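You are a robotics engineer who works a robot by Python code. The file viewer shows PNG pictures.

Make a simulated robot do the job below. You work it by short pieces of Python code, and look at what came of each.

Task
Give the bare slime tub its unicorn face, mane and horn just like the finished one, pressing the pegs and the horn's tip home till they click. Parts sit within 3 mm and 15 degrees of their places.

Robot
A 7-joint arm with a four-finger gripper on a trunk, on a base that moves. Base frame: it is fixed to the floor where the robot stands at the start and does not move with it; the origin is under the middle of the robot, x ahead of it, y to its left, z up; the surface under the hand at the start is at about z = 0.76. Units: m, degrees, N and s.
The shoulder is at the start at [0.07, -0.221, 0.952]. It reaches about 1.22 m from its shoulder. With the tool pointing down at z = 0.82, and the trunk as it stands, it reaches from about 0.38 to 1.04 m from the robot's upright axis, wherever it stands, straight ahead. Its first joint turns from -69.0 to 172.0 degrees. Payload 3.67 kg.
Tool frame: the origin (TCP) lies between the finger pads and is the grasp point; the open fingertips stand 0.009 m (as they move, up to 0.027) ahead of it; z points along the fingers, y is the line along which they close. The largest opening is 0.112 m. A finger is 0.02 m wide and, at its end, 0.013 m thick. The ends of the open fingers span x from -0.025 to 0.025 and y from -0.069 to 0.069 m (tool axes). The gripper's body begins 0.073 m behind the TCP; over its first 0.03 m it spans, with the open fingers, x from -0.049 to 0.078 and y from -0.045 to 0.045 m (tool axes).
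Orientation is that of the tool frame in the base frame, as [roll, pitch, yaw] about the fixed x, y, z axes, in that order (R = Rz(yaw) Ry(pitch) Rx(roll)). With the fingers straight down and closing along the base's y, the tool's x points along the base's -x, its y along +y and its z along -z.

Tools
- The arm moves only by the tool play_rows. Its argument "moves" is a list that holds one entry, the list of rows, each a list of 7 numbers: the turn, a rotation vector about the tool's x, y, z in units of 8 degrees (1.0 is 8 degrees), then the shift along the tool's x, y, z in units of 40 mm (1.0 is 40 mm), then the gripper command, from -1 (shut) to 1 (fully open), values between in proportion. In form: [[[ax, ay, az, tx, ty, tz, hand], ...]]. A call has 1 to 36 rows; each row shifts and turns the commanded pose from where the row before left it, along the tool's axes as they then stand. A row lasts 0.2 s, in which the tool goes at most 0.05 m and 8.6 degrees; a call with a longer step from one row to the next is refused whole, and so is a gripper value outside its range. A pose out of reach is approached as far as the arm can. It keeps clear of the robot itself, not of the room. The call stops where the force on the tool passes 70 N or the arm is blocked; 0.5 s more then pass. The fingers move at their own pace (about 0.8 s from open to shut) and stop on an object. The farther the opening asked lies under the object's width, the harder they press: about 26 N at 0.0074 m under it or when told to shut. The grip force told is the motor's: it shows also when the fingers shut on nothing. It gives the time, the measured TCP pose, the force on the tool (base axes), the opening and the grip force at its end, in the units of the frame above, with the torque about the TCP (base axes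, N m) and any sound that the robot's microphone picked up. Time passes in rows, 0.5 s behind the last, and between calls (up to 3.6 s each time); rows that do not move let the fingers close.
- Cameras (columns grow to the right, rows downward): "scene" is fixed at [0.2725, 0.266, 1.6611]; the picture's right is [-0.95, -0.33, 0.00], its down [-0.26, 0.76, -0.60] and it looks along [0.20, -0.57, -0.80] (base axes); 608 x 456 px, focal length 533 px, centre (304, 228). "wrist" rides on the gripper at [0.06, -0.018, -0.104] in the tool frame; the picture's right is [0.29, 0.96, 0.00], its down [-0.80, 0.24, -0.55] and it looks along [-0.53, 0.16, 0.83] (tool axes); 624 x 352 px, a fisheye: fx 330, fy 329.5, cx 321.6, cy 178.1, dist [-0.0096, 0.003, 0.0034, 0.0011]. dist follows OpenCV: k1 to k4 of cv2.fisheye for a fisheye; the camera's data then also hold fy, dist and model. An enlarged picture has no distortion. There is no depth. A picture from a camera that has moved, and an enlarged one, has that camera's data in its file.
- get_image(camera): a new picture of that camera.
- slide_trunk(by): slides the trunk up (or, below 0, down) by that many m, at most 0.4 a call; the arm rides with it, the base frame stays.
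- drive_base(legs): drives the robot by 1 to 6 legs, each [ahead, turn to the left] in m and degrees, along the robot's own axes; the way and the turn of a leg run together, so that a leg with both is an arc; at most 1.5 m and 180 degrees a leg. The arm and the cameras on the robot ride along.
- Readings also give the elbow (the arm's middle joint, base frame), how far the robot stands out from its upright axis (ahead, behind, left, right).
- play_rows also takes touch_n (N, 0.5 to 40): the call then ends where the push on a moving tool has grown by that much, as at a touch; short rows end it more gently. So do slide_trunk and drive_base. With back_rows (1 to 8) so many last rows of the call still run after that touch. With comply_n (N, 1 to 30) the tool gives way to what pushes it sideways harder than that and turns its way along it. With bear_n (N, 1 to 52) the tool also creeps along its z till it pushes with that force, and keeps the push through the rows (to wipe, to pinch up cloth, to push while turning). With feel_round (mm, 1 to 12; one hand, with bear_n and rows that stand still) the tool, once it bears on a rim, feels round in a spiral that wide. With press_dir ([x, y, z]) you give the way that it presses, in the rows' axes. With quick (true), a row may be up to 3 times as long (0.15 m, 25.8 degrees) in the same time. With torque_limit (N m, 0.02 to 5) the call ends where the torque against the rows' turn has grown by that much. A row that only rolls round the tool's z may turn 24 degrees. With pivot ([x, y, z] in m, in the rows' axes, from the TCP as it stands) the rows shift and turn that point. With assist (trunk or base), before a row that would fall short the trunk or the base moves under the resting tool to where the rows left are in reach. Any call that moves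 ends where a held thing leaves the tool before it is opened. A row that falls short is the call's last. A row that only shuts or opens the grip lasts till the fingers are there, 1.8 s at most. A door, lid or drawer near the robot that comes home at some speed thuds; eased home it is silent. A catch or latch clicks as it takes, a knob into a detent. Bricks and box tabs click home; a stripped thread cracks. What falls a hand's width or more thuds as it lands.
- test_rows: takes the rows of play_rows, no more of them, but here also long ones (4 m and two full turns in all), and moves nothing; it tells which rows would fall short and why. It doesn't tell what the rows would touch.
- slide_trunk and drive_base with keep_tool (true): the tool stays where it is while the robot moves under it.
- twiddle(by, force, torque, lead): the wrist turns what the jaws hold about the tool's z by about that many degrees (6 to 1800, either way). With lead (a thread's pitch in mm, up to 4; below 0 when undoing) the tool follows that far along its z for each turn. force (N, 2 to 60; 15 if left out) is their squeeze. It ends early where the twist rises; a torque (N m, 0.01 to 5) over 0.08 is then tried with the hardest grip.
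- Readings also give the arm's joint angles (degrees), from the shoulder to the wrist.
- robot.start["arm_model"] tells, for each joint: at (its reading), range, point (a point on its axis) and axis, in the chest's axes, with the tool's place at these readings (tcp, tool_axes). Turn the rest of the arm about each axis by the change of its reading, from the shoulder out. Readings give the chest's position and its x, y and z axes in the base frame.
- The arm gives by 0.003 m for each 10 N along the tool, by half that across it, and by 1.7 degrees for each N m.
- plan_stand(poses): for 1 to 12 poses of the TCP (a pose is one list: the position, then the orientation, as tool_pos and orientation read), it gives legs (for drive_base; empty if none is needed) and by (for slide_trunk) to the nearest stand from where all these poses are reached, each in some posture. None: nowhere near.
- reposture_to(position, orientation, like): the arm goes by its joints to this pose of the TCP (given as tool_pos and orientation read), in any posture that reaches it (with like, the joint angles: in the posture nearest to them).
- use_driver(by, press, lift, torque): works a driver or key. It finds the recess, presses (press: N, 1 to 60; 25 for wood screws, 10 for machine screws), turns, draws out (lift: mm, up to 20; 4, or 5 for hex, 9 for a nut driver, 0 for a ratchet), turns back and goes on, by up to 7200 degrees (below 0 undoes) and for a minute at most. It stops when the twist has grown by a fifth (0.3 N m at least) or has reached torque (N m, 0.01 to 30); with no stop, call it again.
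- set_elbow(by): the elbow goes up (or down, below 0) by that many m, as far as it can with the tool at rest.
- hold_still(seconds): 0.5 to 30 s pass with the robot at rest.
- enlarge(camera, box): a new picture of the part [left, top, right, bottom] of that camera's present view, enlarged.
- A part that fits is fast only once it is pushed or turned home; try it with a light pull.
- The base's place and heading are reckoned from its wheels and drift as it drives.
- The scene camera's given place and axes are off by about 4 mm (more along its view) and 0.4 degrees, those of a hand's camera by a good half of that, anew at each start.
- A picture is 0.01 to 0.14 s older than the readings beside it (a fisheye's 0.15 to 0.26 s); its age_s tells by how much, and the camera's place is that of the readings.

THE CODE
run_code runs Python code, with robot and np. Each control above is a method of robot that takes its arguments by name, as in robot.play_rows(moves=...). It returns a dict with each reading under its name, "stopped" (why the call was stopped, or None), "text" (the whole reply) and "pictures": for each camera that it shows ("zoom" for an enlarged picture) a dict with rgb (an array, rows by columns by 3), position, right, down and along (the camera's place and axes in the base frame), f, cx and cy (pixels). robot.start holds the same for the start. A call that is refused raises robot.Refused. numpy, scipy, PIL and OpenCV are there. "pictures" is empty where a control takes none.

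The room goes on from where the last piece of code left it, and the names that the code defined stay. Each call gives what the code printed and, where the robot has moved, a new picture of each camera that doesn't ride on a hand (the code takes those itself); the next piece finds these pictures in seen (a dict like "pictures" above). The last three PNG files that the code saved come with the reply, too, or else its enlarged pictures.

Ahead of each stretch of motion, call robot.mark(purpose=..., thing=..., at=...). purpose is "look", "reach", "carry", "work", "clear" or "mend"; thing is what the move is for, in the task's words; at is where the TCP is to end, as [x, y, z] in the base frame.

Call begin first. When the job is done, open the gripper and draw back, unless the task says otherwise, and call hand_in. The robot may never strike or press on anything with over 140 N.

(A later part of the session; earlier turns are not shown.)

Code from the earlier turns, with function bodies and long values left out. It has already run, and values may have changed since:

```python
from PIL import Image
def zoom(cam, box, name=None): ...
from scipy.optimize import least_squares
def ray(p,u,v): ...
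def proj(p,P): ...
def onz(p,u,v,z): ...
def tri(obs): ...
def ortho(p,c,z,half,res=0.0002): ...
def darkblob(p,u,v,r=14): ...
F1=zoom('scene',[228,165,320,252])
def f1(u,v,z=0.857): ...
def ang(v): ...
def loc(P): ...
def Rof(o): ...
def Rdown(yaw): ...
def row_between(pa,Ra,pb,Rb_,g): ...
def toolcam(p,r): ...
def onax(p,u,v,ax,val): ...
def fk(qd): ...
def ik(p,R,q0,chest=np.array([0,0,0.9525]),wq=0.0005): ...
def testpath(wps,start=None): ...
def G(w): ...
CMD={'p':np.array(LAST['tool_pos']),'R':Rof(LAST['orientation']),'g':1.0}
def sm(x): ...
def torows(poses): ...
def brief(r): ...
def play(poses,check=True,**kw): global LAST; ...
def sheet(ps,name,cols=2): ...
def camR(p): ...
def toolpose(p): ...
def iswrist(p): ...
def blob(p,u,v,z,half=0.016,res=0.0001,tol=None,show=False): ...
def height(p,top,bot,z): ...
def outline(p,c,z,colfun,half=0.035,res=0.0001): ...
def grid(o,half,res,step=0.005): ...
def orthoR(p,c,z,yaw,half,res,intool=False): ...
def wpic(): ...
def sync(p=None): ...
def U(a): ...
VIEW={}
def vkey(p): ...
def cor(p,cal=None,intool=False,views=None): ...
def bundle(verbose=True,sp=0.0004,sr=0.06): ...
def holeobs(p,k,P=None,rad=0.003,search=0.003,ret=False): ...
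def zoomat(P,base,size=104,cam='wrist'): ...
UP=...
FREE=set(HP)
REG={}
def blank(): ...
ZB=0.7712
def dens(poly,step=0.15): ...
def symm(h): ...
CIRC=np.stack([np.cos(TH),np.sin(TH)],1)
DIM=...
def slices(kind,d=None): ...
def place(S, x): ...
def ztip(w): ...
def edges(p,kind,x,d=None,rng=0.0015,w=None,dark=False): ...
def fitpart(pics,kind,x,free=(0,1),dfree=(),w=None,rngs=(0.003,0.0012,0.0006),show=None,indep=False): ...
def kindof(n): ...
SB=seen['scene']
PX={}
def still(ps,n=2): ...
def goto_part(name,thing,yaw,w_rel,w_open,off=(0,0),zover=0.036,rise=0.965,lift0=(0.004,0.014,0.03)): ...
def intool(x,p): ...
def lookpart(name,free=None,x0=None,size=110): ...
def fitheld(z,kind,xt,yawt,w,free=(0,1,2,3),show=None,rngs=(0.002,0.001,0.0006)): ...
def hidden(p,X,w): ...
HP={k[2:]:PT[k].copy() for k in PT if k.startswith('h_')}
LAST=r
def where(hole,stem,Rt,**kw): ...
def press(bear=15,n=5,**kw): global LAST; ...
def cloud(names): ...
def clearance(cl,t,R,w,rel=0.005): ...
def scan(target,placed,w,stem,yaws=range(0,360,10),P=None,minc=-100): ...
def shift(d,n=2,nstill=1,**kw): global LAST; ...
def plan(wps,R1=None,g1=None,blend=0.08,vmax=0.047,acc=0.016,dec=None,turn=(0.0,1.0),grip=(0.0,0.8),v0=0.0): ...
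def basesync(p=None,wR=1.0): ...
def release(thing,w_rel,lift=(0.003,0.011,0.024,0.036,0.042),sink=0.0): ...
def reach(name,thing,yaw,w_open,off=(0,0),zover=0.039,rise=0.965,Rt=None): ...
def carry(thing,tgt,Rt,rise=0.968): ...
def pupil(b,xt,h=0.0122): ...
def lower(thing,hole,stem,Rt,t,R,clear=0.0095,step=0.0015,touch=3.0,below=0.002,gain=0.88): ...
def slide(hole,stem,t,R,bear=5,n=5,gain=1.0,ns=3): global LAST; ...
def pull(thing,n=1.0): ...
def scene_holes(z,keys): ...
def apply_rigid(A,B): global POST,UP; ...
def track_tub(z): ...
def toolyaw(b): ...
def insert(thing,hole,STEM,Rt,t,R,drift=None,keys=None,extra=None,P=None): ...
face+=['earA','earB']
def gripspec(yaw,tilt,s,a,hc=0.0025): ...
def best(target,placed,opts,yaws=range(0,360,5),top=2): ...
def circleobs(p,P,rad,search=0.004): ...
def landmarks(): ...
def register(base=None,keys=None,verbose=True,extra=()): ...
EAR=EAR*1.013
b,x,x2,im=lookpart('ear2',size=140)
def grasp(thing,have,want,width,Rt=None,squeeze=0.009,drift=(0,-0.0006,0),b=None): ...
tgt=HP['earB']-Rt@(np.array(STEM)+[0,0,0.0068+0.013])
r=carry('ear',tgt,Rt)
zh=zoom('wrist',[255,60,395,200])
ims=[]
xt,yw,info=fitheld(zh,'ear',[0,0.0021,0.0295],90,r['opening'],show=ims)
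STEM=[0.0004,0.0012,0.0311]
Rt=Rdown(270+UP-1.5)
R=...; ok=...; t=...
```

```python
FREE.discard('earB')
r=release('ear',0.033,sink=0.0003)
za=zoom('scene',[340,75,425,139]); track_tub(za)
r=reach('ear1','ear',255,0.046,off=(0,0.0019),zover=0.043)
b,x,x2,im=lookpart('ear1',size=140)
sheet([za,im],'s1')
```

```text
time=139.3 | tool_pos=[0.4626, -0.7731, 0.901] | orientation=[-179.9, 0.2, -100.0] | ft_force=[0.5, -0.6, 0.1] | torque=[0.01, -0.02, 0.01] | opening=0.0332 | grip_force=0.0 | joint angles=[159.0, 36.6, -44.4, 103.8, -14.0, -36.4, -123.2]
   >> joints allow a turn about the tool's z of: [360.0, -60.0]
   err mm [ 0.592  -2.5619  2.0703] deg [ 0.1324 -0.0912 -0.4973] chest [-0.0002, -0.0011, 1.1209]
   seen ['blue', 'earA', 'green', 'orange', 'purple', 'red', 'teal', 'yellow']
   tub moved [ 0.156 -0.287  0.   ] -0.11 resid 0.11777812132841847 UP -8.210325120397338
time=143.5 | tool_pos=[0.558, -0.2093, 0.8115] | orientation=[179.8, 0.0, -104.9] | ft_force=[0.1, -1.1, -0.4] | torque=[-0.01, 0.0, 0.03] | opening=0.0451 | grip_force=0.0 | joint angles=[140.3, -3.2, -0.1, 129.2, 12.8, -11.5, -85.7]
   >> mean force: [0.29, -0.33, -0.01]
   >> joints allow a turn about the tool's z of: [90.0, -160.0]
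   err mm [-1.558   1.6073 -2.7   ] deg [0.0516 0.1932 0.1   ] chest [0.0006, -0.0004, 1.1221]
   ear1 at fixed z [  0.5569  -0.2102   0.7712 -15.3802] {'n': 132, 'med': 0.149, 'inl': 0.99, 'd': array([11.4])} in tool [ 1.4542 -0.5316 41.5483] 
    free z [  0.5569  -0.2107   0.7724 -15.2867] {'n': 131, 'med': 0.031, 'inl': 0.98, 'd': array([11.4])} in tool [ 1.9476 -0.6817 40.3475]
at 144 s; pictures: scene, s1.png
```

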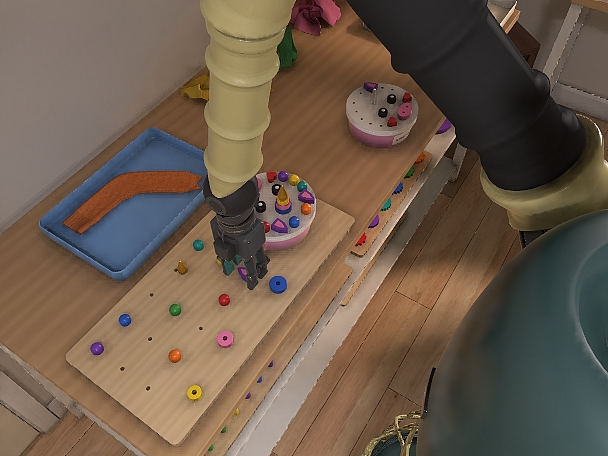

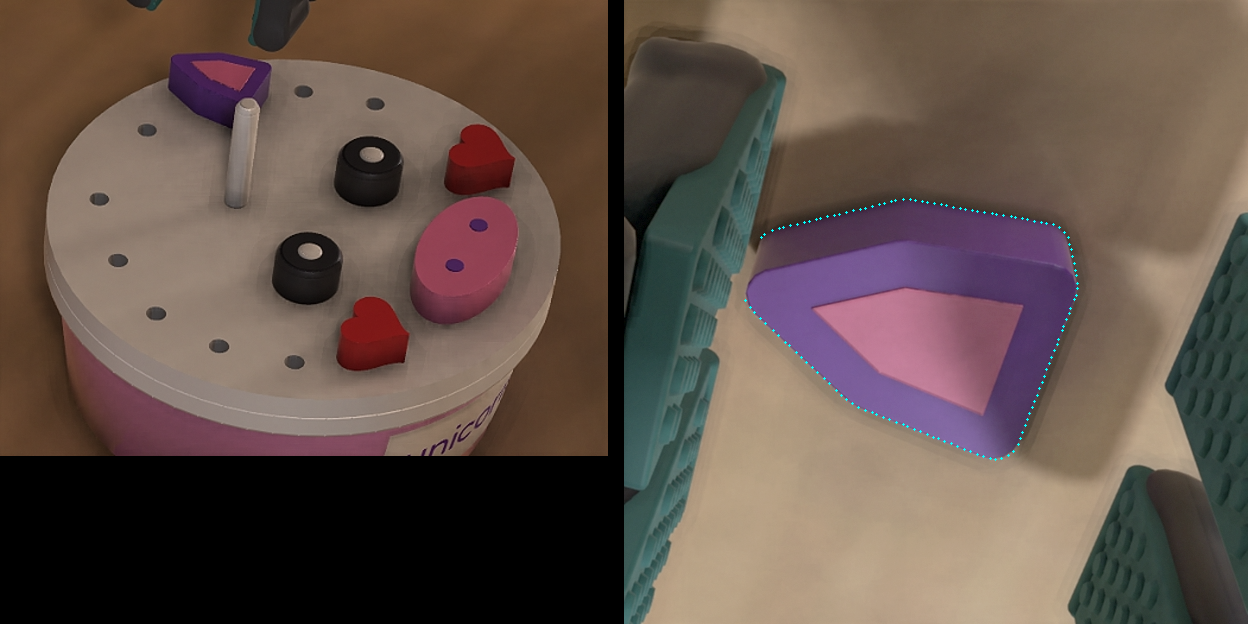

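```python
z=zoom('scene',[160,235,260,310]); z2=zoom('scene',[168,255,198,278])
sheet([z,z2],'s1'); Image.fromarray(b['rgb']).resize((1248,704),Image.LANCZOS).save('w.png')
print(LAST['text'])
```

```text
time: 143.5
tool_pos: [0.558, -0.2093, 0.8115]
orientation: [179.8, 0.0, -104.9]
ft_force: [0.1, -1.1, -0.4]
mean force: [0.29, -0.33, -0.01]
torque: [-0.01, 0.0, 0.03]
opening: 0.0451
grip_force: 0.0
joint angles: [140.3, -3.2, -0.1, 129.2, 12.8, -11.5, -85.7]
elbow: [0.4306, -0.1939, 1.4979]
joints allow a turn about the tool's z of: [90.0, -160.0]
trunk travel left (down, up): [-0.57, 0.27]
robot x, y, heading: [0.0019, 0.0016, -0.1]
stands out: [0.615, 0.28, 0.3, 0.3]
chest position: [0.0006, -0.0004, 1.1221]
chest axes: [[1.0, 0.0001, -0.0002], [-0.0001, 1.0, 0.0002], [0.0002, -0.0002, 1.0]]
at 144 s; pictures: s1.png, w.png
```

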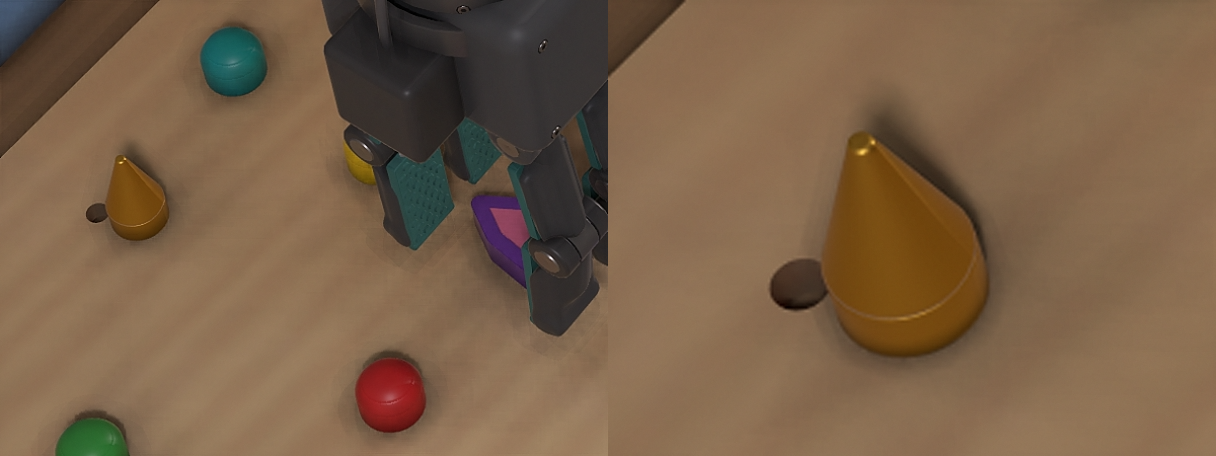

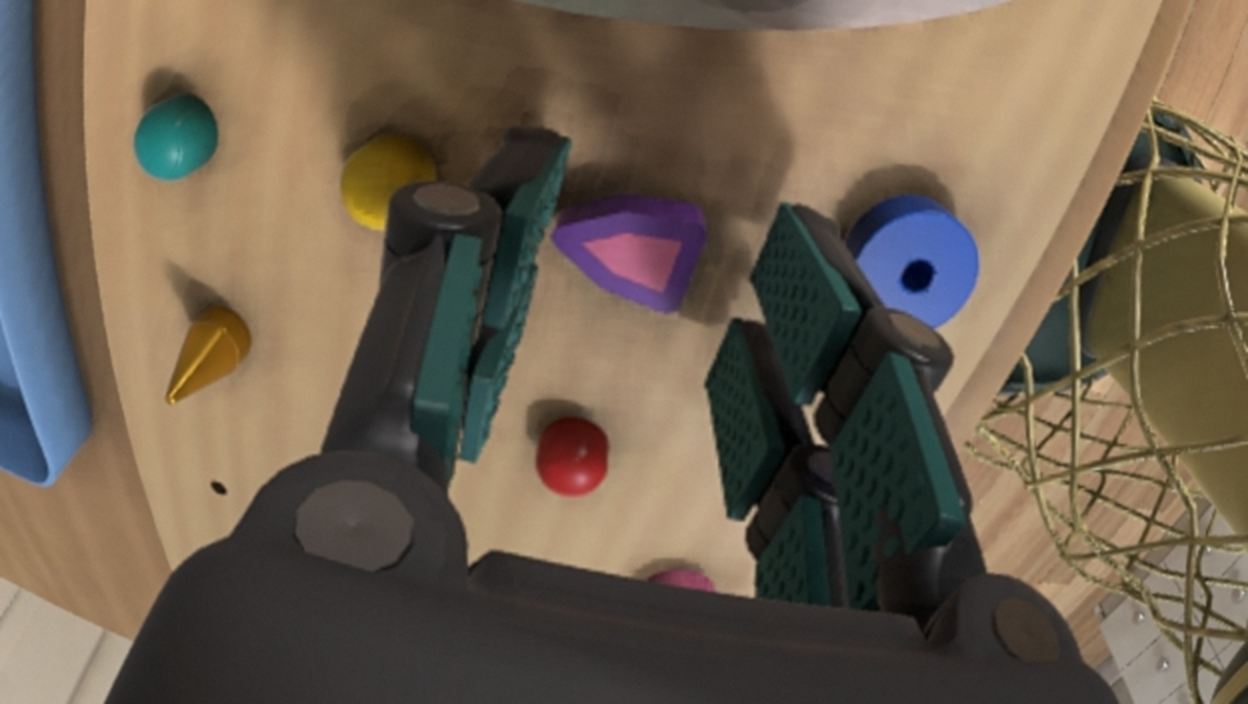

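```python
ims=[]
x0=np.r_[onz(cor(z2),297,292,ZB),-15.0]
print(fitpart([z2],'tip',x0,show=ims))
r=robot.hold_still(seconds=1.0); brief(r); LAST=r
z2=zoom('scene',[168,255,198,278]); xs,info=fitpart([z2],'tip',x0,show=ims); print(xs,info)
b=wpic(); zw=zoomat(xs[:3]+[0,0,0.015],b,90); print(fitpart([zw],'tip',xs,show=ims))
for n in ('teal','yellow','red','ringB'):
    zz=zoomat(PX[n][:3]+[0,0,0.008],b,90); xx,info=fitpart([zz],kindof(n),PX[n]); print(n,((xx-PX[n])*1e3)[:2],info)
F2=zoom('scene',[228,165,320,252])
sheet(ims,'s1',3); sheet([F1,F2],'s2')
```

```text
(array([  0.682 ,  -0.1813,   0.7712, -15.    ]), {'n': 139, 'med': 0.084, 'inl': 0.91, 'd': array([ 9.4,  8.2, 34. ])})
time=144.5 | tool_pos=[0.5581, -0.2095, 0.8117] | orientation=[179.8, 0.0, -105.0] | ft_force=[0.2, -0.8, -0.1] | torque=[0.02, 0.02, 0.01] | opening=0.0451 | grip_force=0.1 | joint angles=[140.3, -3.2, -0.1, 129.2, 12.8, -11.5, -85.7]
   >> mean force: [0.29, 0.11, 0.16]
[  0.682   -0.1813   0.7712 -15.    ] {'n': 138, 'med': 0.086, 'inl': 0.89, 'd': array([ 9.4,  8.2, 34. ])}
(array([  0.6814,  -0.1807,   0.7712, -15.    ]), {'n': 135, 'med': 0.267, 'inl': 0.49, 'd': array([ 9.4,  8.2, 34. ])})
teal [-0.6524 -0.0055] {'n': 133, 'med': 0.177, 'inl': 0.54, 'd': array([10.5,  9. , 17.5])}
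yellow [-1.2821 -0.0906] {'n': 107, 'med': 0.198, 'inl': 0.65, 'd': array([10.5,  9. , 17.5])}
red [-1.4008  0.9401] {'n': 140, 'med': 0.107, 'inl': 0.78, 'd': array([10.5,  9. , 17.5])}
ringB [-2.0907  0.2053] {'n': 104, 'med': 0.087, 'inl': 0.92, 'd': array([16.9, 10.7])}
at 145 s; pictures: scene, s1.png, s2.png
```

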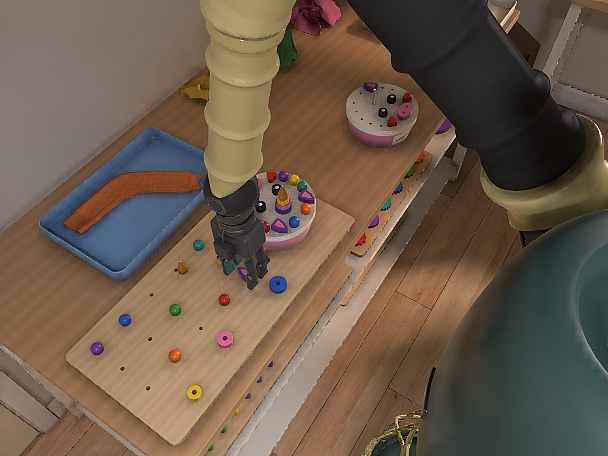

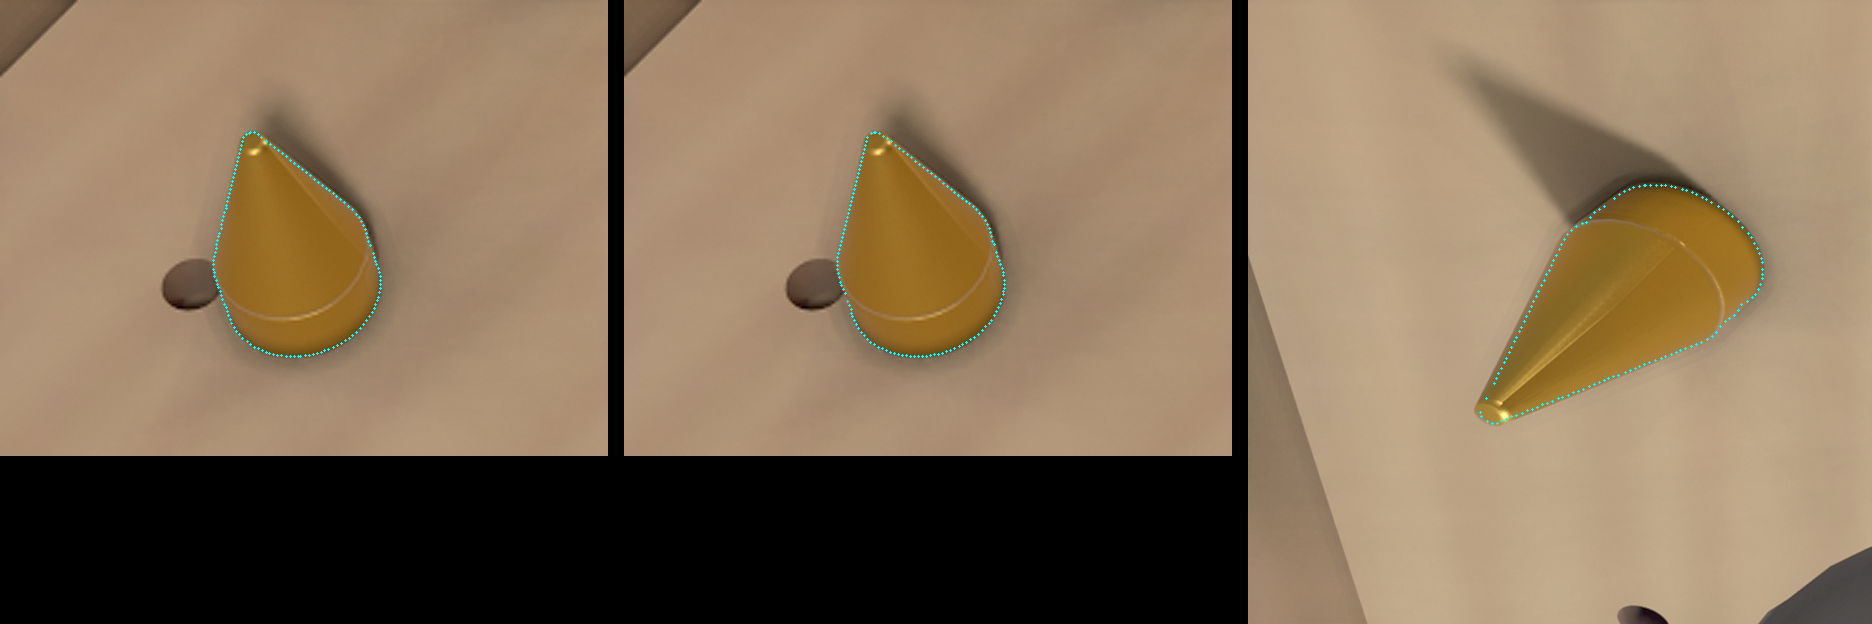

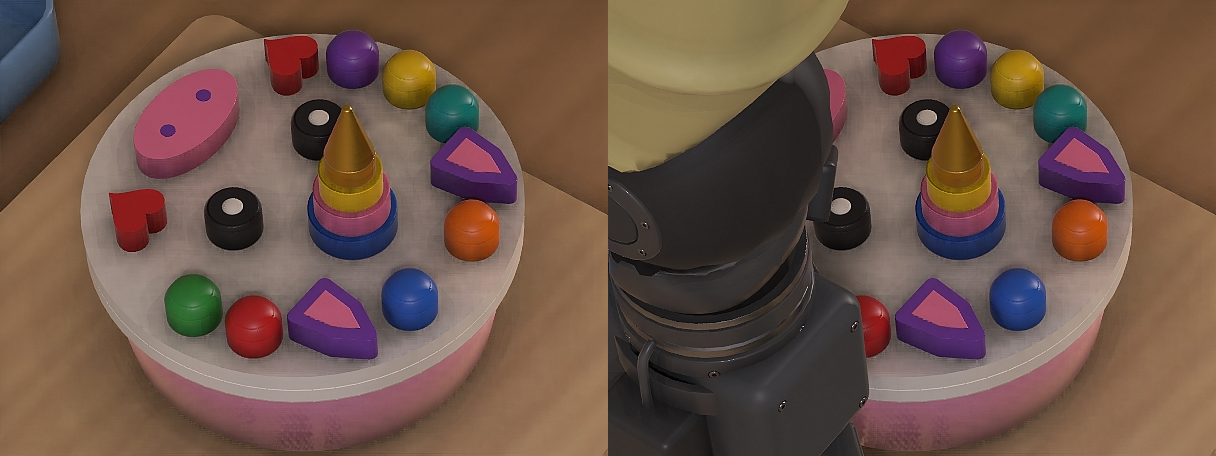

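```python
PX['tip']=xs
b,x,x2,im=lookpart('ear1',size=140)
r=grasp('ear',(intool(x,b)+intool(x2,b))/2,[0,0.0019,0.0302],0.0268,Rt=Rdown(x2[3]-90),drift=(0,0,0))
zh=zoom('wrist',[255,60,395,200]); ims=[]
print(fitheld(zh,'ear',[0,0.0021,0.0295],90,r['opening'],show=ims))
sheet(ims,'s1',1)
assert 0.024<r['opening']<0.030
Rt=Rdown(270+UP); STEM=[0,0.0014,0.0302]; tgt=HP['earA']-Rt@(np.array(STEM)+[0,0,0.0068+0.013])
basesync(wR=0.25); p=CMD['p'].copy()
CMD['p']=p+[0,0,0.026]; ps=plan([[p[0],p[1],0.975],[tgt[0],tgt[1],0.975],tgt],R1=Rt,blend=[0.06,0.075],turn=(0.08,0.8),acc=0.014,dec=0.009,v0=0.012); CMD['p']=p
print(np.array([q[0] for q in ps]))
```

```text
ear1 at fixed z [  0.5563  -0.2103   0.7712 -15.299 ] {'n': 137, 'med': 0.142, 'inl': 0.98, 'd': array([11.4])} in tool [ 1.5129 -0.0144 41.7586] 
    free z [  0.5564  -0.2109   0.7725 -15.3411] {'n': 137, 'med': 0.034, 'inl': 0.96, 'd': array([11.4])} in tool [ 2.0444 -0.1948 40.4127]
time=146.5 | tool_pos=[0.5595, -0.2124, 0.8025] | orientation=[179.8, 0.0, -105.2] | ft_force=[-1.2, 0.0, 0.7] | torque=[0.01, 0.01, 0.01] | opening=0.0273 | grip_force=24.3 | joint angles=[139.0, -3.0, -0.3, 128.7, 12.7, -10.6, -85.6]
   >> mean force: [-0.2, 0.04, 0.28]
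   >> joints allow a turn about the tool's z of: [100.0, -170.0]
   err mm [ 0.6484 -0.9878  1.0565] deg [0.0527 0.1929 0.1411] chest [0.0006, -0.0004, 1.1221]
(array([-0.0005,  0.0015,  0.0299]), np.float64(87.0416815024281), {'n': 82, 'med': 0.038, 'inl': 0.98, 'd': array([11.4])})
[[ 0.5598 -0.2117  0.85  ]
 [ 0.5598 -0.2117  0.8853]
 [ 0.5595 -0.213   0.9315]
 [ 0.555  -0.2378  0.9682]
 [ 0.5469 -0.2825  0.975 ]
 [ 0.5387 -0.328   0.975 ]
 [ 0.5304 -0.3736  0.975 ]
 [ 0.5222 -0.4192  0.975 ]
 [ 0.5139 -0.4648  0.975 ]
 [ 0.5057 -0.5104  0.975 ]
 [ 0.4975 -0.556   0.975 ]
 [ 0.4892 -0.6016  0.975 ]
 [ 0.4811 -0.6466  0.9694]
 [ 0.4757 -0.6761  0.9445]
 [ 0.4745 -0.6828  0.9145]
 [ 0.4745 -0.6828  0.8924]
 [ 0.4745 -0.6828  0.879 ]
 [ 0.4745 -0.6828  0.8746]]
at 147 s; pictures: scene, s1.png
```

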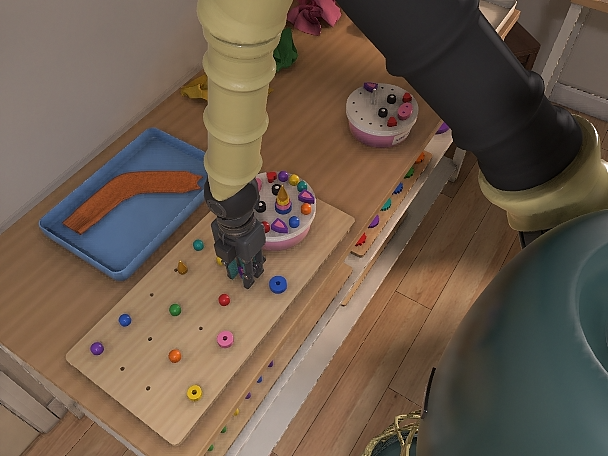

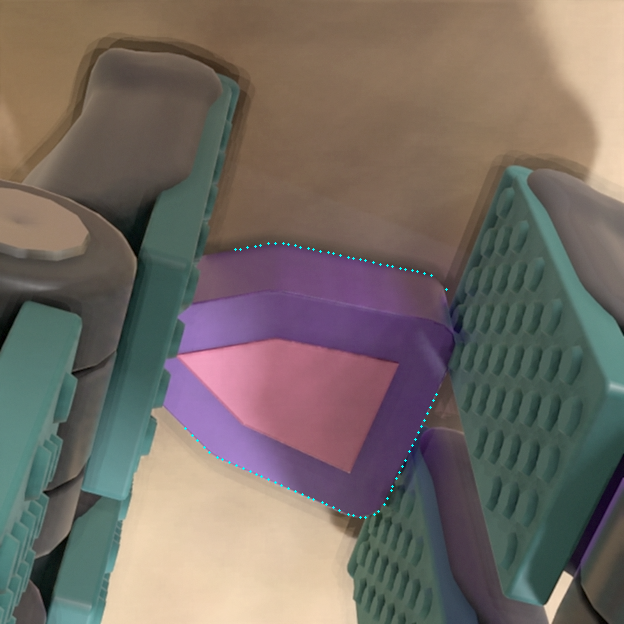

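```python
def carry(thing,tgt,Rt,rise=0.975,blend=(0.07,0.075),turn=(0.08,0.8),nstill=2):
    basesync(wR=0.25); p=CMD['p'].copy(); R=CMD['R']; g=CMD['g']
    robot.mark(purpose='carry',thing=thing,at=list(tgt))
    pre=[(p+[0,0,dz],R,g) for dz in (0.004,0.012,0.026)]
    CMD['p']=pre[-1][0]
    ps=plan([[p[0],p[1],rise],[tgt[0],tgt[1],rise],tgt],R1=Rt,blend=list(blend),turn=turn,acc=0.014,dec=0.009,v0=0.012)
    CMD['p']=p
    return play(still(pre+ps,nstill))
Rt=Rdown(270+UP+3); tgt=HP['earA']-Rt@(np.array(STEM)+[0,0,0.0068+0.013])
r=carry('ear',tgt,Rt)
t,R=where(HP['earA'],STEM,Rt)
zh=zoom('wrist',[255,60,395,200]); ims=[]
xt,yw,info=fitheld(zh,'ear',[0,0.0018,0.030],88,r['opening'],show=ims); print(xt*1e3,yw,info)
sheet([REG['base'],ims[0]],'s1')
```

```text
time=151.4 | tool_pos=[0.4742, -0.6824, 0.873] | orientation=[180.0, -0.2, -95.5] | ft_force=[0.5, 0.3, 0.5] | torque=[0.01, 0.02, 0.03] | opening=0.0273 | grip_force=24.2 | joint angles=[156.2, 32.5, -39.4, 113.2, -15.3, -28.5, -120.0]
   >> mean force: [0.13, 0.12, 0.04]
   >> joints allow a turn about the tool's z of: [360.0, -80.0]
   err mm [-0.3148  0.3403 -1.6061] deg [-0.1991  0.0187 -0.2897] chest [0.0004, -0.0021, 1.1213]
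   reg ['orange', 'pupA', 'pupB', 'nosA', 'nosB'] shift [-0.8853 -1.3445 -1.6306] rot [-0.0397  0.0603  0.0218] rms 0.047
   OFF [-0.0896  0.0507 17.8265] [-0.2213  0.0384 -0.2019]
[-0.8962  1.5335 30.6685] 87.27129220196986 {'n': 85, 'med': 0.048, 'inl': 0.99, 'd': array([11.4])}
at 151 s; pictures: scene, s1.png
```

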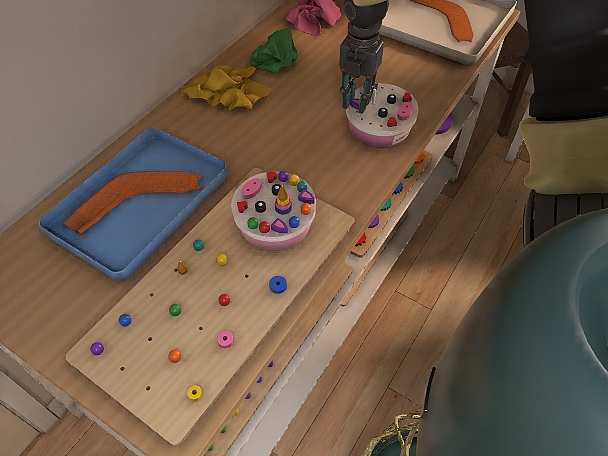

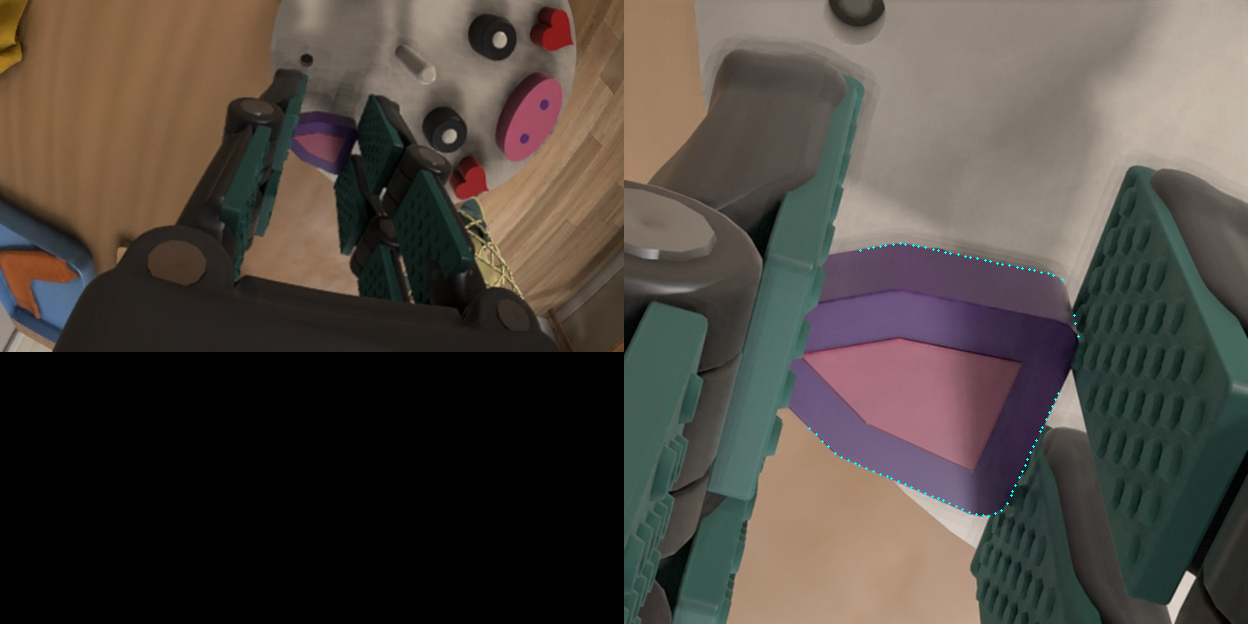

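```python
STEM=[-0.001,0.0011,0.0307]; DRIFT=np.array([0.0,0.0004,0])
ok,t,R=insert('ear','earA',STEM,Rt,t,R)
if ok:
    ok=pull('ear'); t,R=where(HP['earA'],STEM,Rt)
print(ok)
blank()
```

```text
before [ 0.303   1.016  17.3225]
time=153.6 | tool_pos=[0.4734, -0.6829, 0.8632] | orientation=[179.9, -0.3, -95.0] | ft_force=[0.9, -0.9, -0.6] | torque=[0.0, -0.03, -0.04] | opening=0.0273 | grip_force=23.3 | joint angles=[155.4, 33.3, -39.2, 113.0, -15.9, -27.7, -120.2]
   >> joints allow a turn about the tool's z of: [360.0, -80.0]
   >> stopped in row 8: the force on the tool changed by as much as was asked; the commanded pose now lies on the row's line, as far along as the tool got
   err mm [-0.7253  0.809   9.6439] deg [-0.2899  0.1263  0.2101] chest [0.0005, -0.002, 1.1213]
   reg ['pupA', 'pupB', 'nosA', 'nosB'] shift [ 0.0602 -0.9617 -1.4497] rot [-0.0371  0.0514 -0.0257] rms 0.043
   OFF [-0.8958 -0.8205  6.862 ] [-0.1713  0.0562  0.2816]
time=155.3 | tool_pos=[0.4742, -0.6833, 0.8558] | orientation=[179.8, -0.3, -95.0] | ft_force=[0.0, 2.0, 3.5] | torque=[-0.01, 0.09, -0.04] | opening=0.0273 | grip_force=24.3 | joint angles=[154.6, 33.7, -38.8, 112.9, -16.0, -27.1, -120.0]
   >> mean force: [0.09, 1.28, 1.25]
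   >> joints allow a turn about the tool's z of: [360.0, -80.0]
   >> heard: snap
   reg ['orange', 'pupA', 'pupB', 'nosA', 'nosB'] shift [ 0.7922  0.371  -0.7744] rot [-0.0373  0.0699  0.0242] rms 0.052
   OFF [-0.021   0.4033 -0.3444] [-0.2624  0.1471  0.3116]
time=156.2 | tool_pos=[0.4742, -0.6833, 0.8559] | orientation=[179.9, -0.3, -95.1] | ft_force=[-0.4, 2.5, 1.9] | torque=[-0.05, 0.1, -0.04] | opening=0.0273 | grip_force=24.1 | joint angles=[154.5, 33.6, -38.8, 112.9, -15.9, -27.1, -119.8]
   >> mean force: [0.13, 2.13, 1.5]
   >> joints allow a turn about the tool's z of: [360.0, -80.0]
time=157.1 | tool_pos=[0.4742, -0.6833, 0.8559] | orientation=[179.9, -0.3, -95.2] | ft_force=[-0.7, 2.3, 2.2] | torque=[-0.06, 0.25, 0.0] | opening=0.0273 | grip_force=24.1 | joint angles=[154.5, 33.6, -38.8, 112.9, -15.9, -27.1, -119.8]
   >> mean force: [-0.07, 2.66, 1.31]
   >> joints allow a turn about the tool's z of: [360.0, -80.0]
   reg ['orange', 'pupA', 'pupB', 'nosA', 'nosB'] shift [ 0.8469  0.3892 -0.668 ] rot [-0.0114  0.1409  0.0807] rms 0.048
   OFF [-0.0315  0.4129 -0.1904] [-0.3041  0.2976  0.2238]
True
at 157 s; pictures: scene, b.png
```

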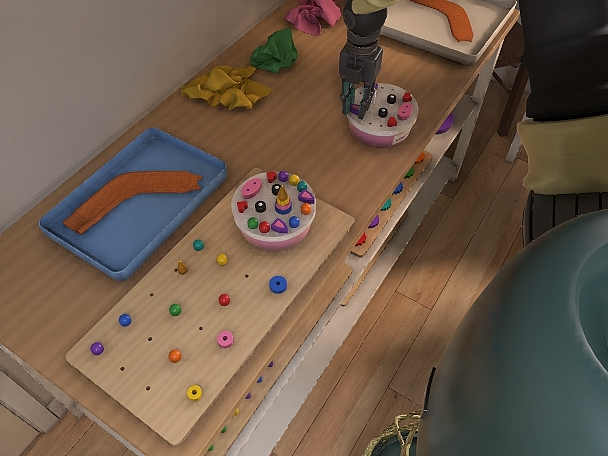

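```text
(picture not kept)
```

```python
FREE.discard('earA')
r=release('ear',0.033,sink=0.0)
za=zoom('scene',[340,75,425,139]); track_tub(za)
ONBOARD=['teal','yellow','red','green','blue','purple','orange','tip','ringB','ringP','ringY']
def boardcloud(skip):
    out=[(n,place(slices(kindof(n))[:,::6].reshape(-1,3),PX[n])) for n in ONBOARD if n!=skip]
    cx,cy=0.5485,-0.3455
    out.append(('fintub',np.array([np.c_[cx+0.085*CIRC[::4,0],cy+0.085*CIRC[::4,1],np.full(90,z)] for z in np.arange(ZB,0.855,0.008)]).reshape(-1,3)))
    return out
def best2(target,placed,opts,yaws=range(95,280,3),top=3):
    cl=cloud(placed)
    for tilt,s,a in opts:
        out=[]
        for y in yaws:
            R,stem=gripspec(y,tilt,s,a); c,n=clearance(cl,HP[target]-R@stem,R,0.0187 if s==0 else 0.0205,rel=0.005); out.append((float(c),n,y))
        out.sort(reverse=True); print('  ',target,'tilt',tilt,'s',s,out[:top])
V0=[(0,1,0.007),(0,-1,0.007)]; T1=[(25,1,0.0035),(25,-1,0.0035),(35,1,0.003),(35,-1,0.003)]
best2('teal',face,V0); best2('purple',face+['teal'],V0); best2('yellow',face+['teal','purple'],T1)
best2('purple',face,V0); best2('teal',face+['purple'],V0)
best2('red',face,V0); best2('green',face+['red'],V0+T1)
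best2('orange',face,V0); best2('blue',face+['orange'],T1); best2('blue',face,V0); best2('orange',face+['blue'],V0+T1)
sheet([za],'s1',1)
```

```text
time=159.4 | tool_pos=[0.4749, -0.6836, 0.8999] | orientation=[-179.7, 0.1, -95.1] | ft_force=[-1.1, -0.6, -0.1] | torque=[-0.01, -0.02, 0.01] | opening=0.0331 | grip_force=0.1 | joint angles=[159.1, 31.7, -40.2, 113.2, -15.9, -31.0, -120.1]
   >> joints allow a turn about the tool's z of: [360.0, -70.0]
   err mm [ 1.0949 -0.191   2.0583] deg [ 0.3642 -0.4493  0.0344] chest [-0.0, -0.0007, 1.1221]
   seen ['blue', 'green', 'orange', 'purple', 'red', 'teal', 'yellow']
   tub moved [-0.0218 -0.1185  0.    ] -0.03 resid 0.12289636038961826 UP -8.238737921581263
   teal tilt 0 s 1 [(2.0, 'earA', 278), (1.4, 'earA', 275), (0.8, 'earA', 272)]
   teal tilt 0 s -1 [(9.8, 'earA', 137), (9.7, 'earA', 134), (9.2, 'earA', 140)]
   purple tilt 0 s 1 [(4.3, 'heartA', 230), (3.7, 'heartA', 233), (3.6, 'teal', 227)]
   purple tilt 0 s -1 [(-1.4, 'eyeA', 215), (-1.6, 'heartA', 212), (-1.7, 'eyeA', 218)]
   yellow tilt 25 s 1 [(1.9, 'teal', 161), (1.5, 'teal', 158), (1.0, 'teal', 164)]
   yellow tilt 25 s -1 [(2.0, 'purple', 182), (1.4, 'purple', 179), (1.0, 'purple', 185)]
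   yellow tilt 35 s 1 [(3.6, 'purple', 167), (3.4, 'teal', 170), (3.0, 'purple', 164)]
   yellow tilt 35 s -1 [(3.8, 'purple', 173), (3.3, 'teal', 176), (3.1, 'purple', 170)]
   purple tilt 0 s 1 [(4.9, 'heartA', 227), (4.9, 'eyeA', 224), (4.3, 'heartA', 230)]
   purple tilt 0 s -1 [(-1.4, 'eyeA', 215), (-1.6, 'heartA', 212), (-1.7, 'eyeA', 218)]
   teal tilt 0 s 1 [(2.0, 'earA', 278), (1.4, 'earA', 275), (0.8, 'earA', 272)]
   teal tilt 0 s -1 [(4.4, 'purple', 113), (4.4, 'earA', 110), (3.8, 'earA', 107)]
   red tilt 0 s 1 [(-4.3, 'earB', 230), (-4.7, 'earB', 173), (-4.8, 'earB', 170)]
   red tilt 0 s -1 [(9.9, 'earB', 209), (9.7, 'earB', 206), (9.2, 'earB', 212)]
   green tilt 0 s 1 [(-3.3, 'red', 191), (-3.4, 'earB', 188), (-4.4, 'red', 194)]
   green tilt 0 s -1 [(4.0, 'red', 212), (3.5, 'heartB', 209), (3.4, 'red', 215)]
   green tilt 25 s 1 [(1.8, 'red', 182), (1.7, 'red', 185), (0.8, 'red', 188)]
   green tilt 25 s -1 [(5.8, 'eyeB', 185), (5.6, 'eyeB', 182), (5.5, 'heartB', 188)]
   green tilt 35 s 1 [(5.4, 'red', 185), (5.2, 'eyeB', 182), (4.7, 'red', 188)]
   green tilt 35 s -1 [(5.9, 'eyeB', 185), (5.8, 'eyeB', 182), (5.7, 'red', 188)]
   orange tilt 0 s 1 [(10.1, 'earB', 116), (9.5, 'earA', 119), (8.7, 'earB', 113)]
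   orange tilt 0 s -1 [(7.7, 'earA', 266), (7.2, 'earB', 269), (6.5, 'earB', 272)]
   blue tilt 25 s 1 [(5.2, 'earB', 260), (5.0, 'orange', 257), (4.1, 'orange', 254)]
   blue tilt 25 s -1 [(3.8, 'earB', 242), (3.8, 'earB', 239), (3.8, 'earB', 236)]
   blue tilt 35 s 1 [(7.8, 'earB', 239), (7.6, 'earB', 236), (7.3, 'earB', 242)]
   blue tilt 35 s -1 [(6.7, 'earB', 239), (6.5, 'earB', 236), (6.1, 'earB', 242)]
   blue tilt 0 s 1 [(10.1, 'earB', 227), (9.3, 'earB', 224), (9.0, 'earA', 230)]
   blue tilt 0 s -1 [(0.3, 'earB', 95), (-0.5, 'earB', 98), (-1.4, 'earB', 101)]
   orange tilt 0 s 1 [(-0.0, 'blue', 146), (-0.8, 'blue', 143), (-1.1, 'earA', 149)]
   orange tilt 0 s -1 [(-1.1, 'blue', 263), (-1.5, 'blue', 260), (-3.2, 'blue', 266)]
   orange tilt 25 s 1 [(3.6, 'earA', 278), (3.1, 'blue', 95), (2.9, 'earA', 275)]
   orange tilt 25 s -1 [(5.1, 'blue', 266), (5.0, 'earA', 263), (4.3, 'blue', 269)]
   orange tilt 35 s 1 [(7.7, 'earA', 107), (7.7, 'earA', 104), (7.3, 'earA', 110)]
   orange tilt 35 s -1 [(6.6, 'earA', 278), (6.6, 'earA', 107), (6.6, 'earA', 104)]
at 159 s; pictures: scene, s1.png
```

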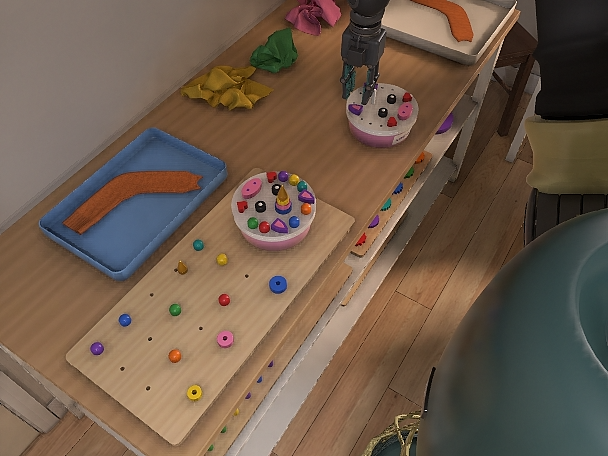

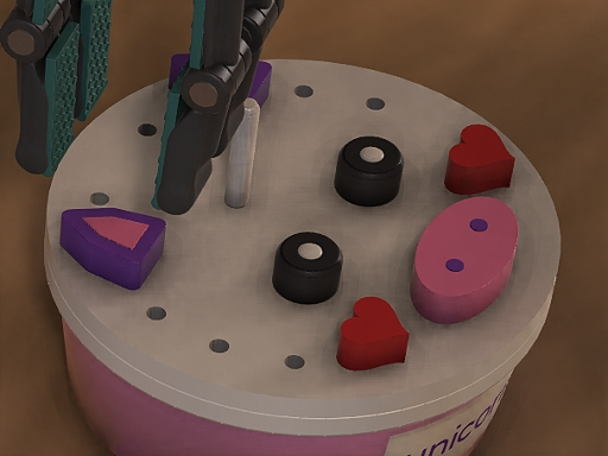

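```python
def bodyclear(cl,t,R):
    bst=(1,None)
    for n,X in cl:
        Q=(X-t)@R
        for lo_,hi_ in (([-0.03,-0.048,-0.075],[0.03,0.048,-0.022]),([-0.052,-0.05,-0.25],[0.095,0.05,-0.07])):
            D=np.maximum(np.array(lo_)-Q,Q-np.array(hi_)); d=(np.linalg.norm(np.maximum(D,0),axis=1)+np.minimum(D.max(1),0)).min()
            if d<bst[0]: bst=(d,n)
    return round(float(bst[0])*1e3,1),bst[1]
def pickscan(name,tilt,s,a,w=0.036,yaws=range(120,280,10)):
    cl=boardcloud(name); o=[]
    for y in yaws:
        R,stem=gripspec(y,tilt,s,a); t=PX[name][:3]-R@stem; c,n=clearance(cl,t,R,w,rel=0); cb,nb=bodyclear(cl,t,R)
        o.append(f'{y}:{c}({n})/{cb}')
    print(name,' '.join(o))
def recheck(name,show=None):
    z=zoomat(PX[name][:3]+[0,0,0.008],SB,40,'scene'); xx,info=fitpart([z],kindof(name),PX[name],rngs=(0.003,0.0015,0.0007),show=show); print('   recheck',name,((xx-PX[name])*1e3)[:2].round(2),info['med'],info['inl']); return xx,info
DIM['bead']=[10.5,7.0,17.3]
for n in ONBOARD: recheck(n)
pickscan('orange',0,1,0.007)
blank()
```

```text
recheck teal [ 0.08 -0.16] 0.094 0.9
   recheck yellow [-0.02 -0.03] 0.094 0.9
   recheck red [0.01 0.  ] 0.102 0.94
   recheck green [-0.02 -0.03] 0.076 0.9
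   recheck blue [0.02 0.  ] 0.067 0.93
   recheck purple [0.01 0.  ] 0.064 0.9
   recheck orange [0.01 0.03] 0.078 0.91
   recheck tip [ 0.01 -0.  ] 0.094 0.9
   recheck ringB [0.03 0.01] 0.008 0.96
   recheck ringP [0.03 0.02] 0.029 1.0
   recheck ringY [-0.    0.02] 0.049 0.98
orange 120:39.9(green)/49.5 130:35.9(green)/50.1 140:31.2(green)/47.2 150:28.2(green)/42.8 160:28.9(green)/40.3 170:33.2(green)/41.4 180:39.9(green)/45.6 190:41.2(ringY)/49.4 200:37.7(ringY)/47.2 210:35.4(ringY)/45.0 220:34.7(ringY)/44.6 230:35.5(ringY)/45.1 240:34.8(ringY)/44.8 250:31.7(ringY)/43.6 260:26.3(ringY)/42.0 270:19.2(ringY)/40.9
at 159 s; pictures: b.png
```

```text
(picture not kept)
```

```python
def reach(name,thing,Rt,stem,w_open,over=0.013,rise=0.975,turn=(0.05,0.8),P=None):
    basesync(wR=0.5); p=CMD['p'].copy(); P=PX[name][:3] if P is None else P
    tgt=P+[0,0,over]-Rt@np.array(stem)
    robot.mark(purpose='reach',thing=thing,at=list(tgt))
    ps=plan([[p[0],p[1],rise],[tgt[0],tgt[1],rise],tgt],R1=Rt,g1=G(w_open),blend=[0.08,0.08],turn=turn,grip=(0.15,0.6),dec=0.010)
    return play(still(ps,2))
Rp,stem=gripspec(150,0,1,0.007); print(stem)
r=reach('orange','orange mane bead',Rp,stem,0.036)
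b,x,x2,im=lookpart('orange')
sheet([b,im],'s1')
```

```text
[ 0.018  -0.      0.0295]
time=167.2 | tool_pos=[0.629, -0.0227, 0.8178] | orientation=[179.6, -0.2, 150.3] | ft_force=[0.5, 0.9, 0.4] | torque=[0.01, 0.05, -0.03] | opening=0.0352 | grip_force=0.0 | joint angles=[135.8, -5.8, 19.7, 115.2, -24.6, -22.8, 70.8]
   >> mean force: [-0.02, 0.21, -0.25]
   >> joints allow a turn about the tool's z of: [70.0, -280.0]
   err mm [1.219  0.5845 4.1   ] deg [ 0.4465 -0.0256  0.2993] chest [0.0015, -0.0002, 1.1216]
   orange at fixed z [  0.6121  -0.0131   0.7712 -15.    ] {'n': 140, 'med': 0.113, 'inl': 0.71, 'd': array([10.5,  7. , 17.3])} in tool [19.6795 -1.3845 47.8968] 
    free z [  0.6115  -0.0131   0.7738 -15.    ] {'n': 140, 'med': 0.051, 'inl': 0.76, 'd': array([10.5,  7. , 17.3])} in tool [20.2244 -1.6688 45.3165]
at 167 s; pictures: scene, s1.png
```

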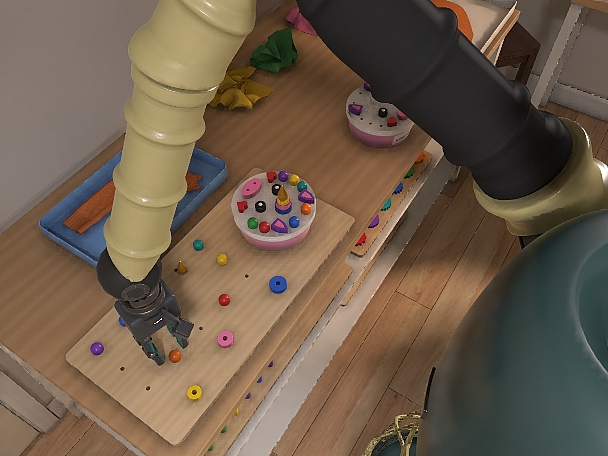

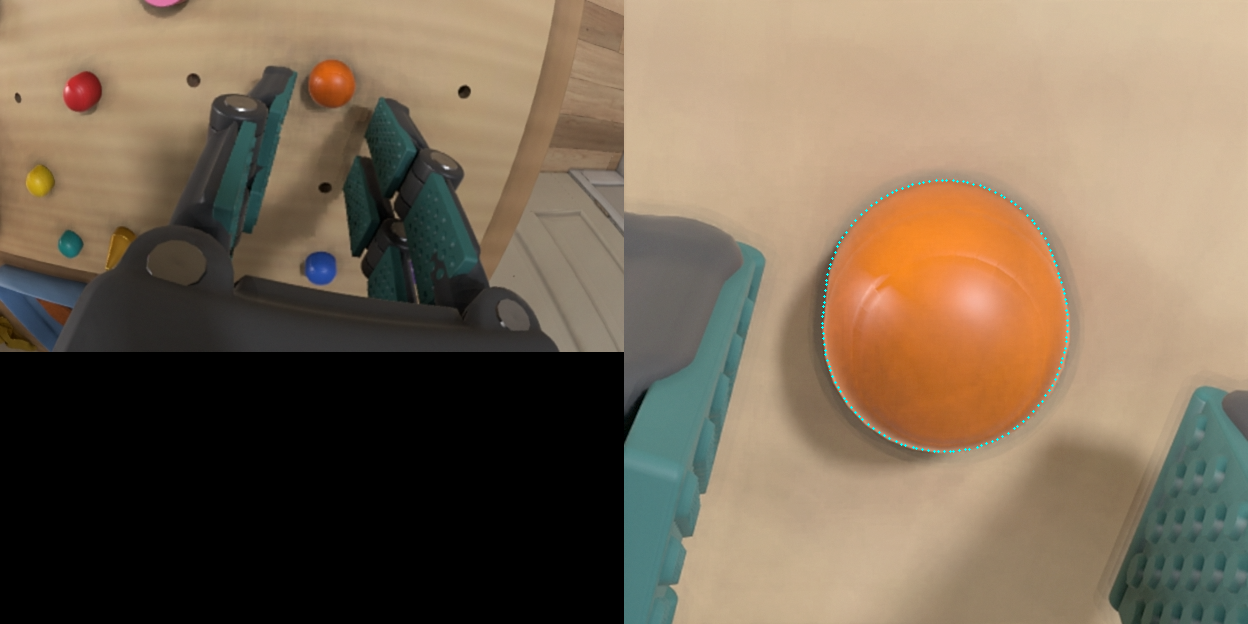

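```python
_sl=slices
def slices(kind,d=None):
    if kind!='bead': return _sl(kind,d)
    d=DIM[kind] if d is None else d; r0,hc,ht,fb,ft=d
    L=[(CIRC*(r0-fb+fb*np.sin(a)),fb-fb*np.cos(a)) for a in np.linspace(0,np.pi/2,5)]+[(CIRC*r0,h) for h in np.linspace(fb,hc-ft,6)[1:-1]]
    L+=[(CIRC*(r0-ft+ft*np.cos(a)),hc-ft+ft*np.sin(a)) for a in np.linspace(0,np.pi/2,6)]
    L+=[(CIRC*r0*np.cos(a),ht-r0+r0*np.sin(a)) for a in np.linspace(0.3,1.5,13)]
    return np.array([np.c_[o,np.full(len(o),h)] for o,h in L])*1e-3
DIM['bead']=[10.5,12.0,17.4,1.0,2.0]
BH={}
def learn_hole(n,P=None):
    P=PX[n][:3].copy() if P is None else P; z=zoomat(P,SB,24,'scene'); h=circleobs(z,P,0.00364,0.003)
    if abs(h[2]-3.64)<0.12 and h[3]<0.1: BH[n]=h[1]
    return n in BH
for n in ('ear2','heart2','eye1','eye2','snout','ear1','heart1'): print(n,learn_hole(n))
def regboard(base=None):
    base=base or wpic(); obs=[]; VIEW.pop(vkey(base),None)
    for k,P in BH.items():
        u,v=proj(cor(base),P)
        if not(12<u<612 and 10<v<290): continue
        z=zoomat(P,base,70); h=circleobs(z,P,0.00364,0.004)
        if abs(h[2]-3.64)<0.15 and h[3]<0.08: obs.append((k,z,h[0],P))
    key=vkey(base)
    def f(x):
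        res=[]
        for k,z,uv,P in obs:
            pc=cor(z,views={key:x}); res+=list((proj(pc,P)-uv)/z['f']*np.linalg.norm(P-pc['position'])/0.0001)
        return np.r_[res,x[:2]/0.002,x[2]/0.001,x[3:5]/np.radians(0.1),x[5]/np.radians(0.2)]
    s=least_squares(f,np.zeros(6),x_scale=0.001); x=s.x; VIEW[key]=x
    print('   board',[o[0] for o in obs],'shift',x[:3]*1e3,'rot',np.degrees(x[3:]),'rms',round(float(np.sqrt(np.mean(s.fun[:2*len(obs)]**2))*0.1),3) if obs else None)
    return base
b=regboard(); ims=[]
zo=zoomat(PX['orange'][:3]+[0,0,0.008],b,100); zs=zoomat(PX['orange'][:3]+[0,0,0.008],SB,30,'scene')
print(fitpart([zo,zs],'bead',PX['orange'],dfree=(0,1,2,3,4),indep=True,w=0.035,show=ims))
zr=zoomat(PX['red'][:3]+[0,0,0.008],b,80); zt=zoomat(PX['teal'][:3]+[0,0,0.008],b,70); zb_=zoomat(PX['blue'][:3]+[0,0,0.008],b,70)
for n,z in (('red',zr),('teal',zt),('blue',zb_)):
    print(n,fitpart([z,zoomat(PX[n][:3]+[0,0,0.008],SB,30,'scene')],'bead',PX[n],dfree=(0,1,2,3,4),indep=True,show=ims),PX[n])
sheet(ims[:6:2],'s1',3)
```

```text
ear2 False
heart2 True
eye1 False
eye2 True
snout True
ear1 True
heart1 True
   board ['eye2', 'snout', 'ear1'] shift [ 0.4361 -0.9701 -1.4149] rot [-0.0076 -0.0044  0.056 ] rms 0.009
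(array([  0.612 ,  -0.0141,   0.7712, -15.    ]), {'n': 279, 'med': 0.048, 'inl': 0.86, 'd': array([10.4987,  8.8959, 17.1564,  0.7717, -0.0538])})
red (array([  0.5761,  -0.1446,   0.7712, -15.    ]), {'n': 248, 'med': 0.053, 'inl': 0.94, 'd': array([10.3924, 19.2197, 18.2824,  1.374 , 11.4203])}) [  0.5763  -0.1452   0.7712 -15.    ]
teal (array([  0.6776,  -0.2432,   0.7712, -15.    ]), {'n': 280, 'med': 0.082, 'inl': 0.86, 'd': array([10.3604, 17.4606, 17.4765,  0.7152,  9.4339])}) [  0.6776  -0.2434   0.7712 -15.    ]
blue (array([  0.7342,  -0.0475,   0.7712, -15.    ]), {'n': 197, 'med': 0.108, 'inl': 0.7, 'd': array([10.6895,  9.4689, 15.7267, -2.0514,  2.4929])}) [  0.7315  -0.0471   0.7712 -15.    ]
at 167 s; pictures: s1.png
```

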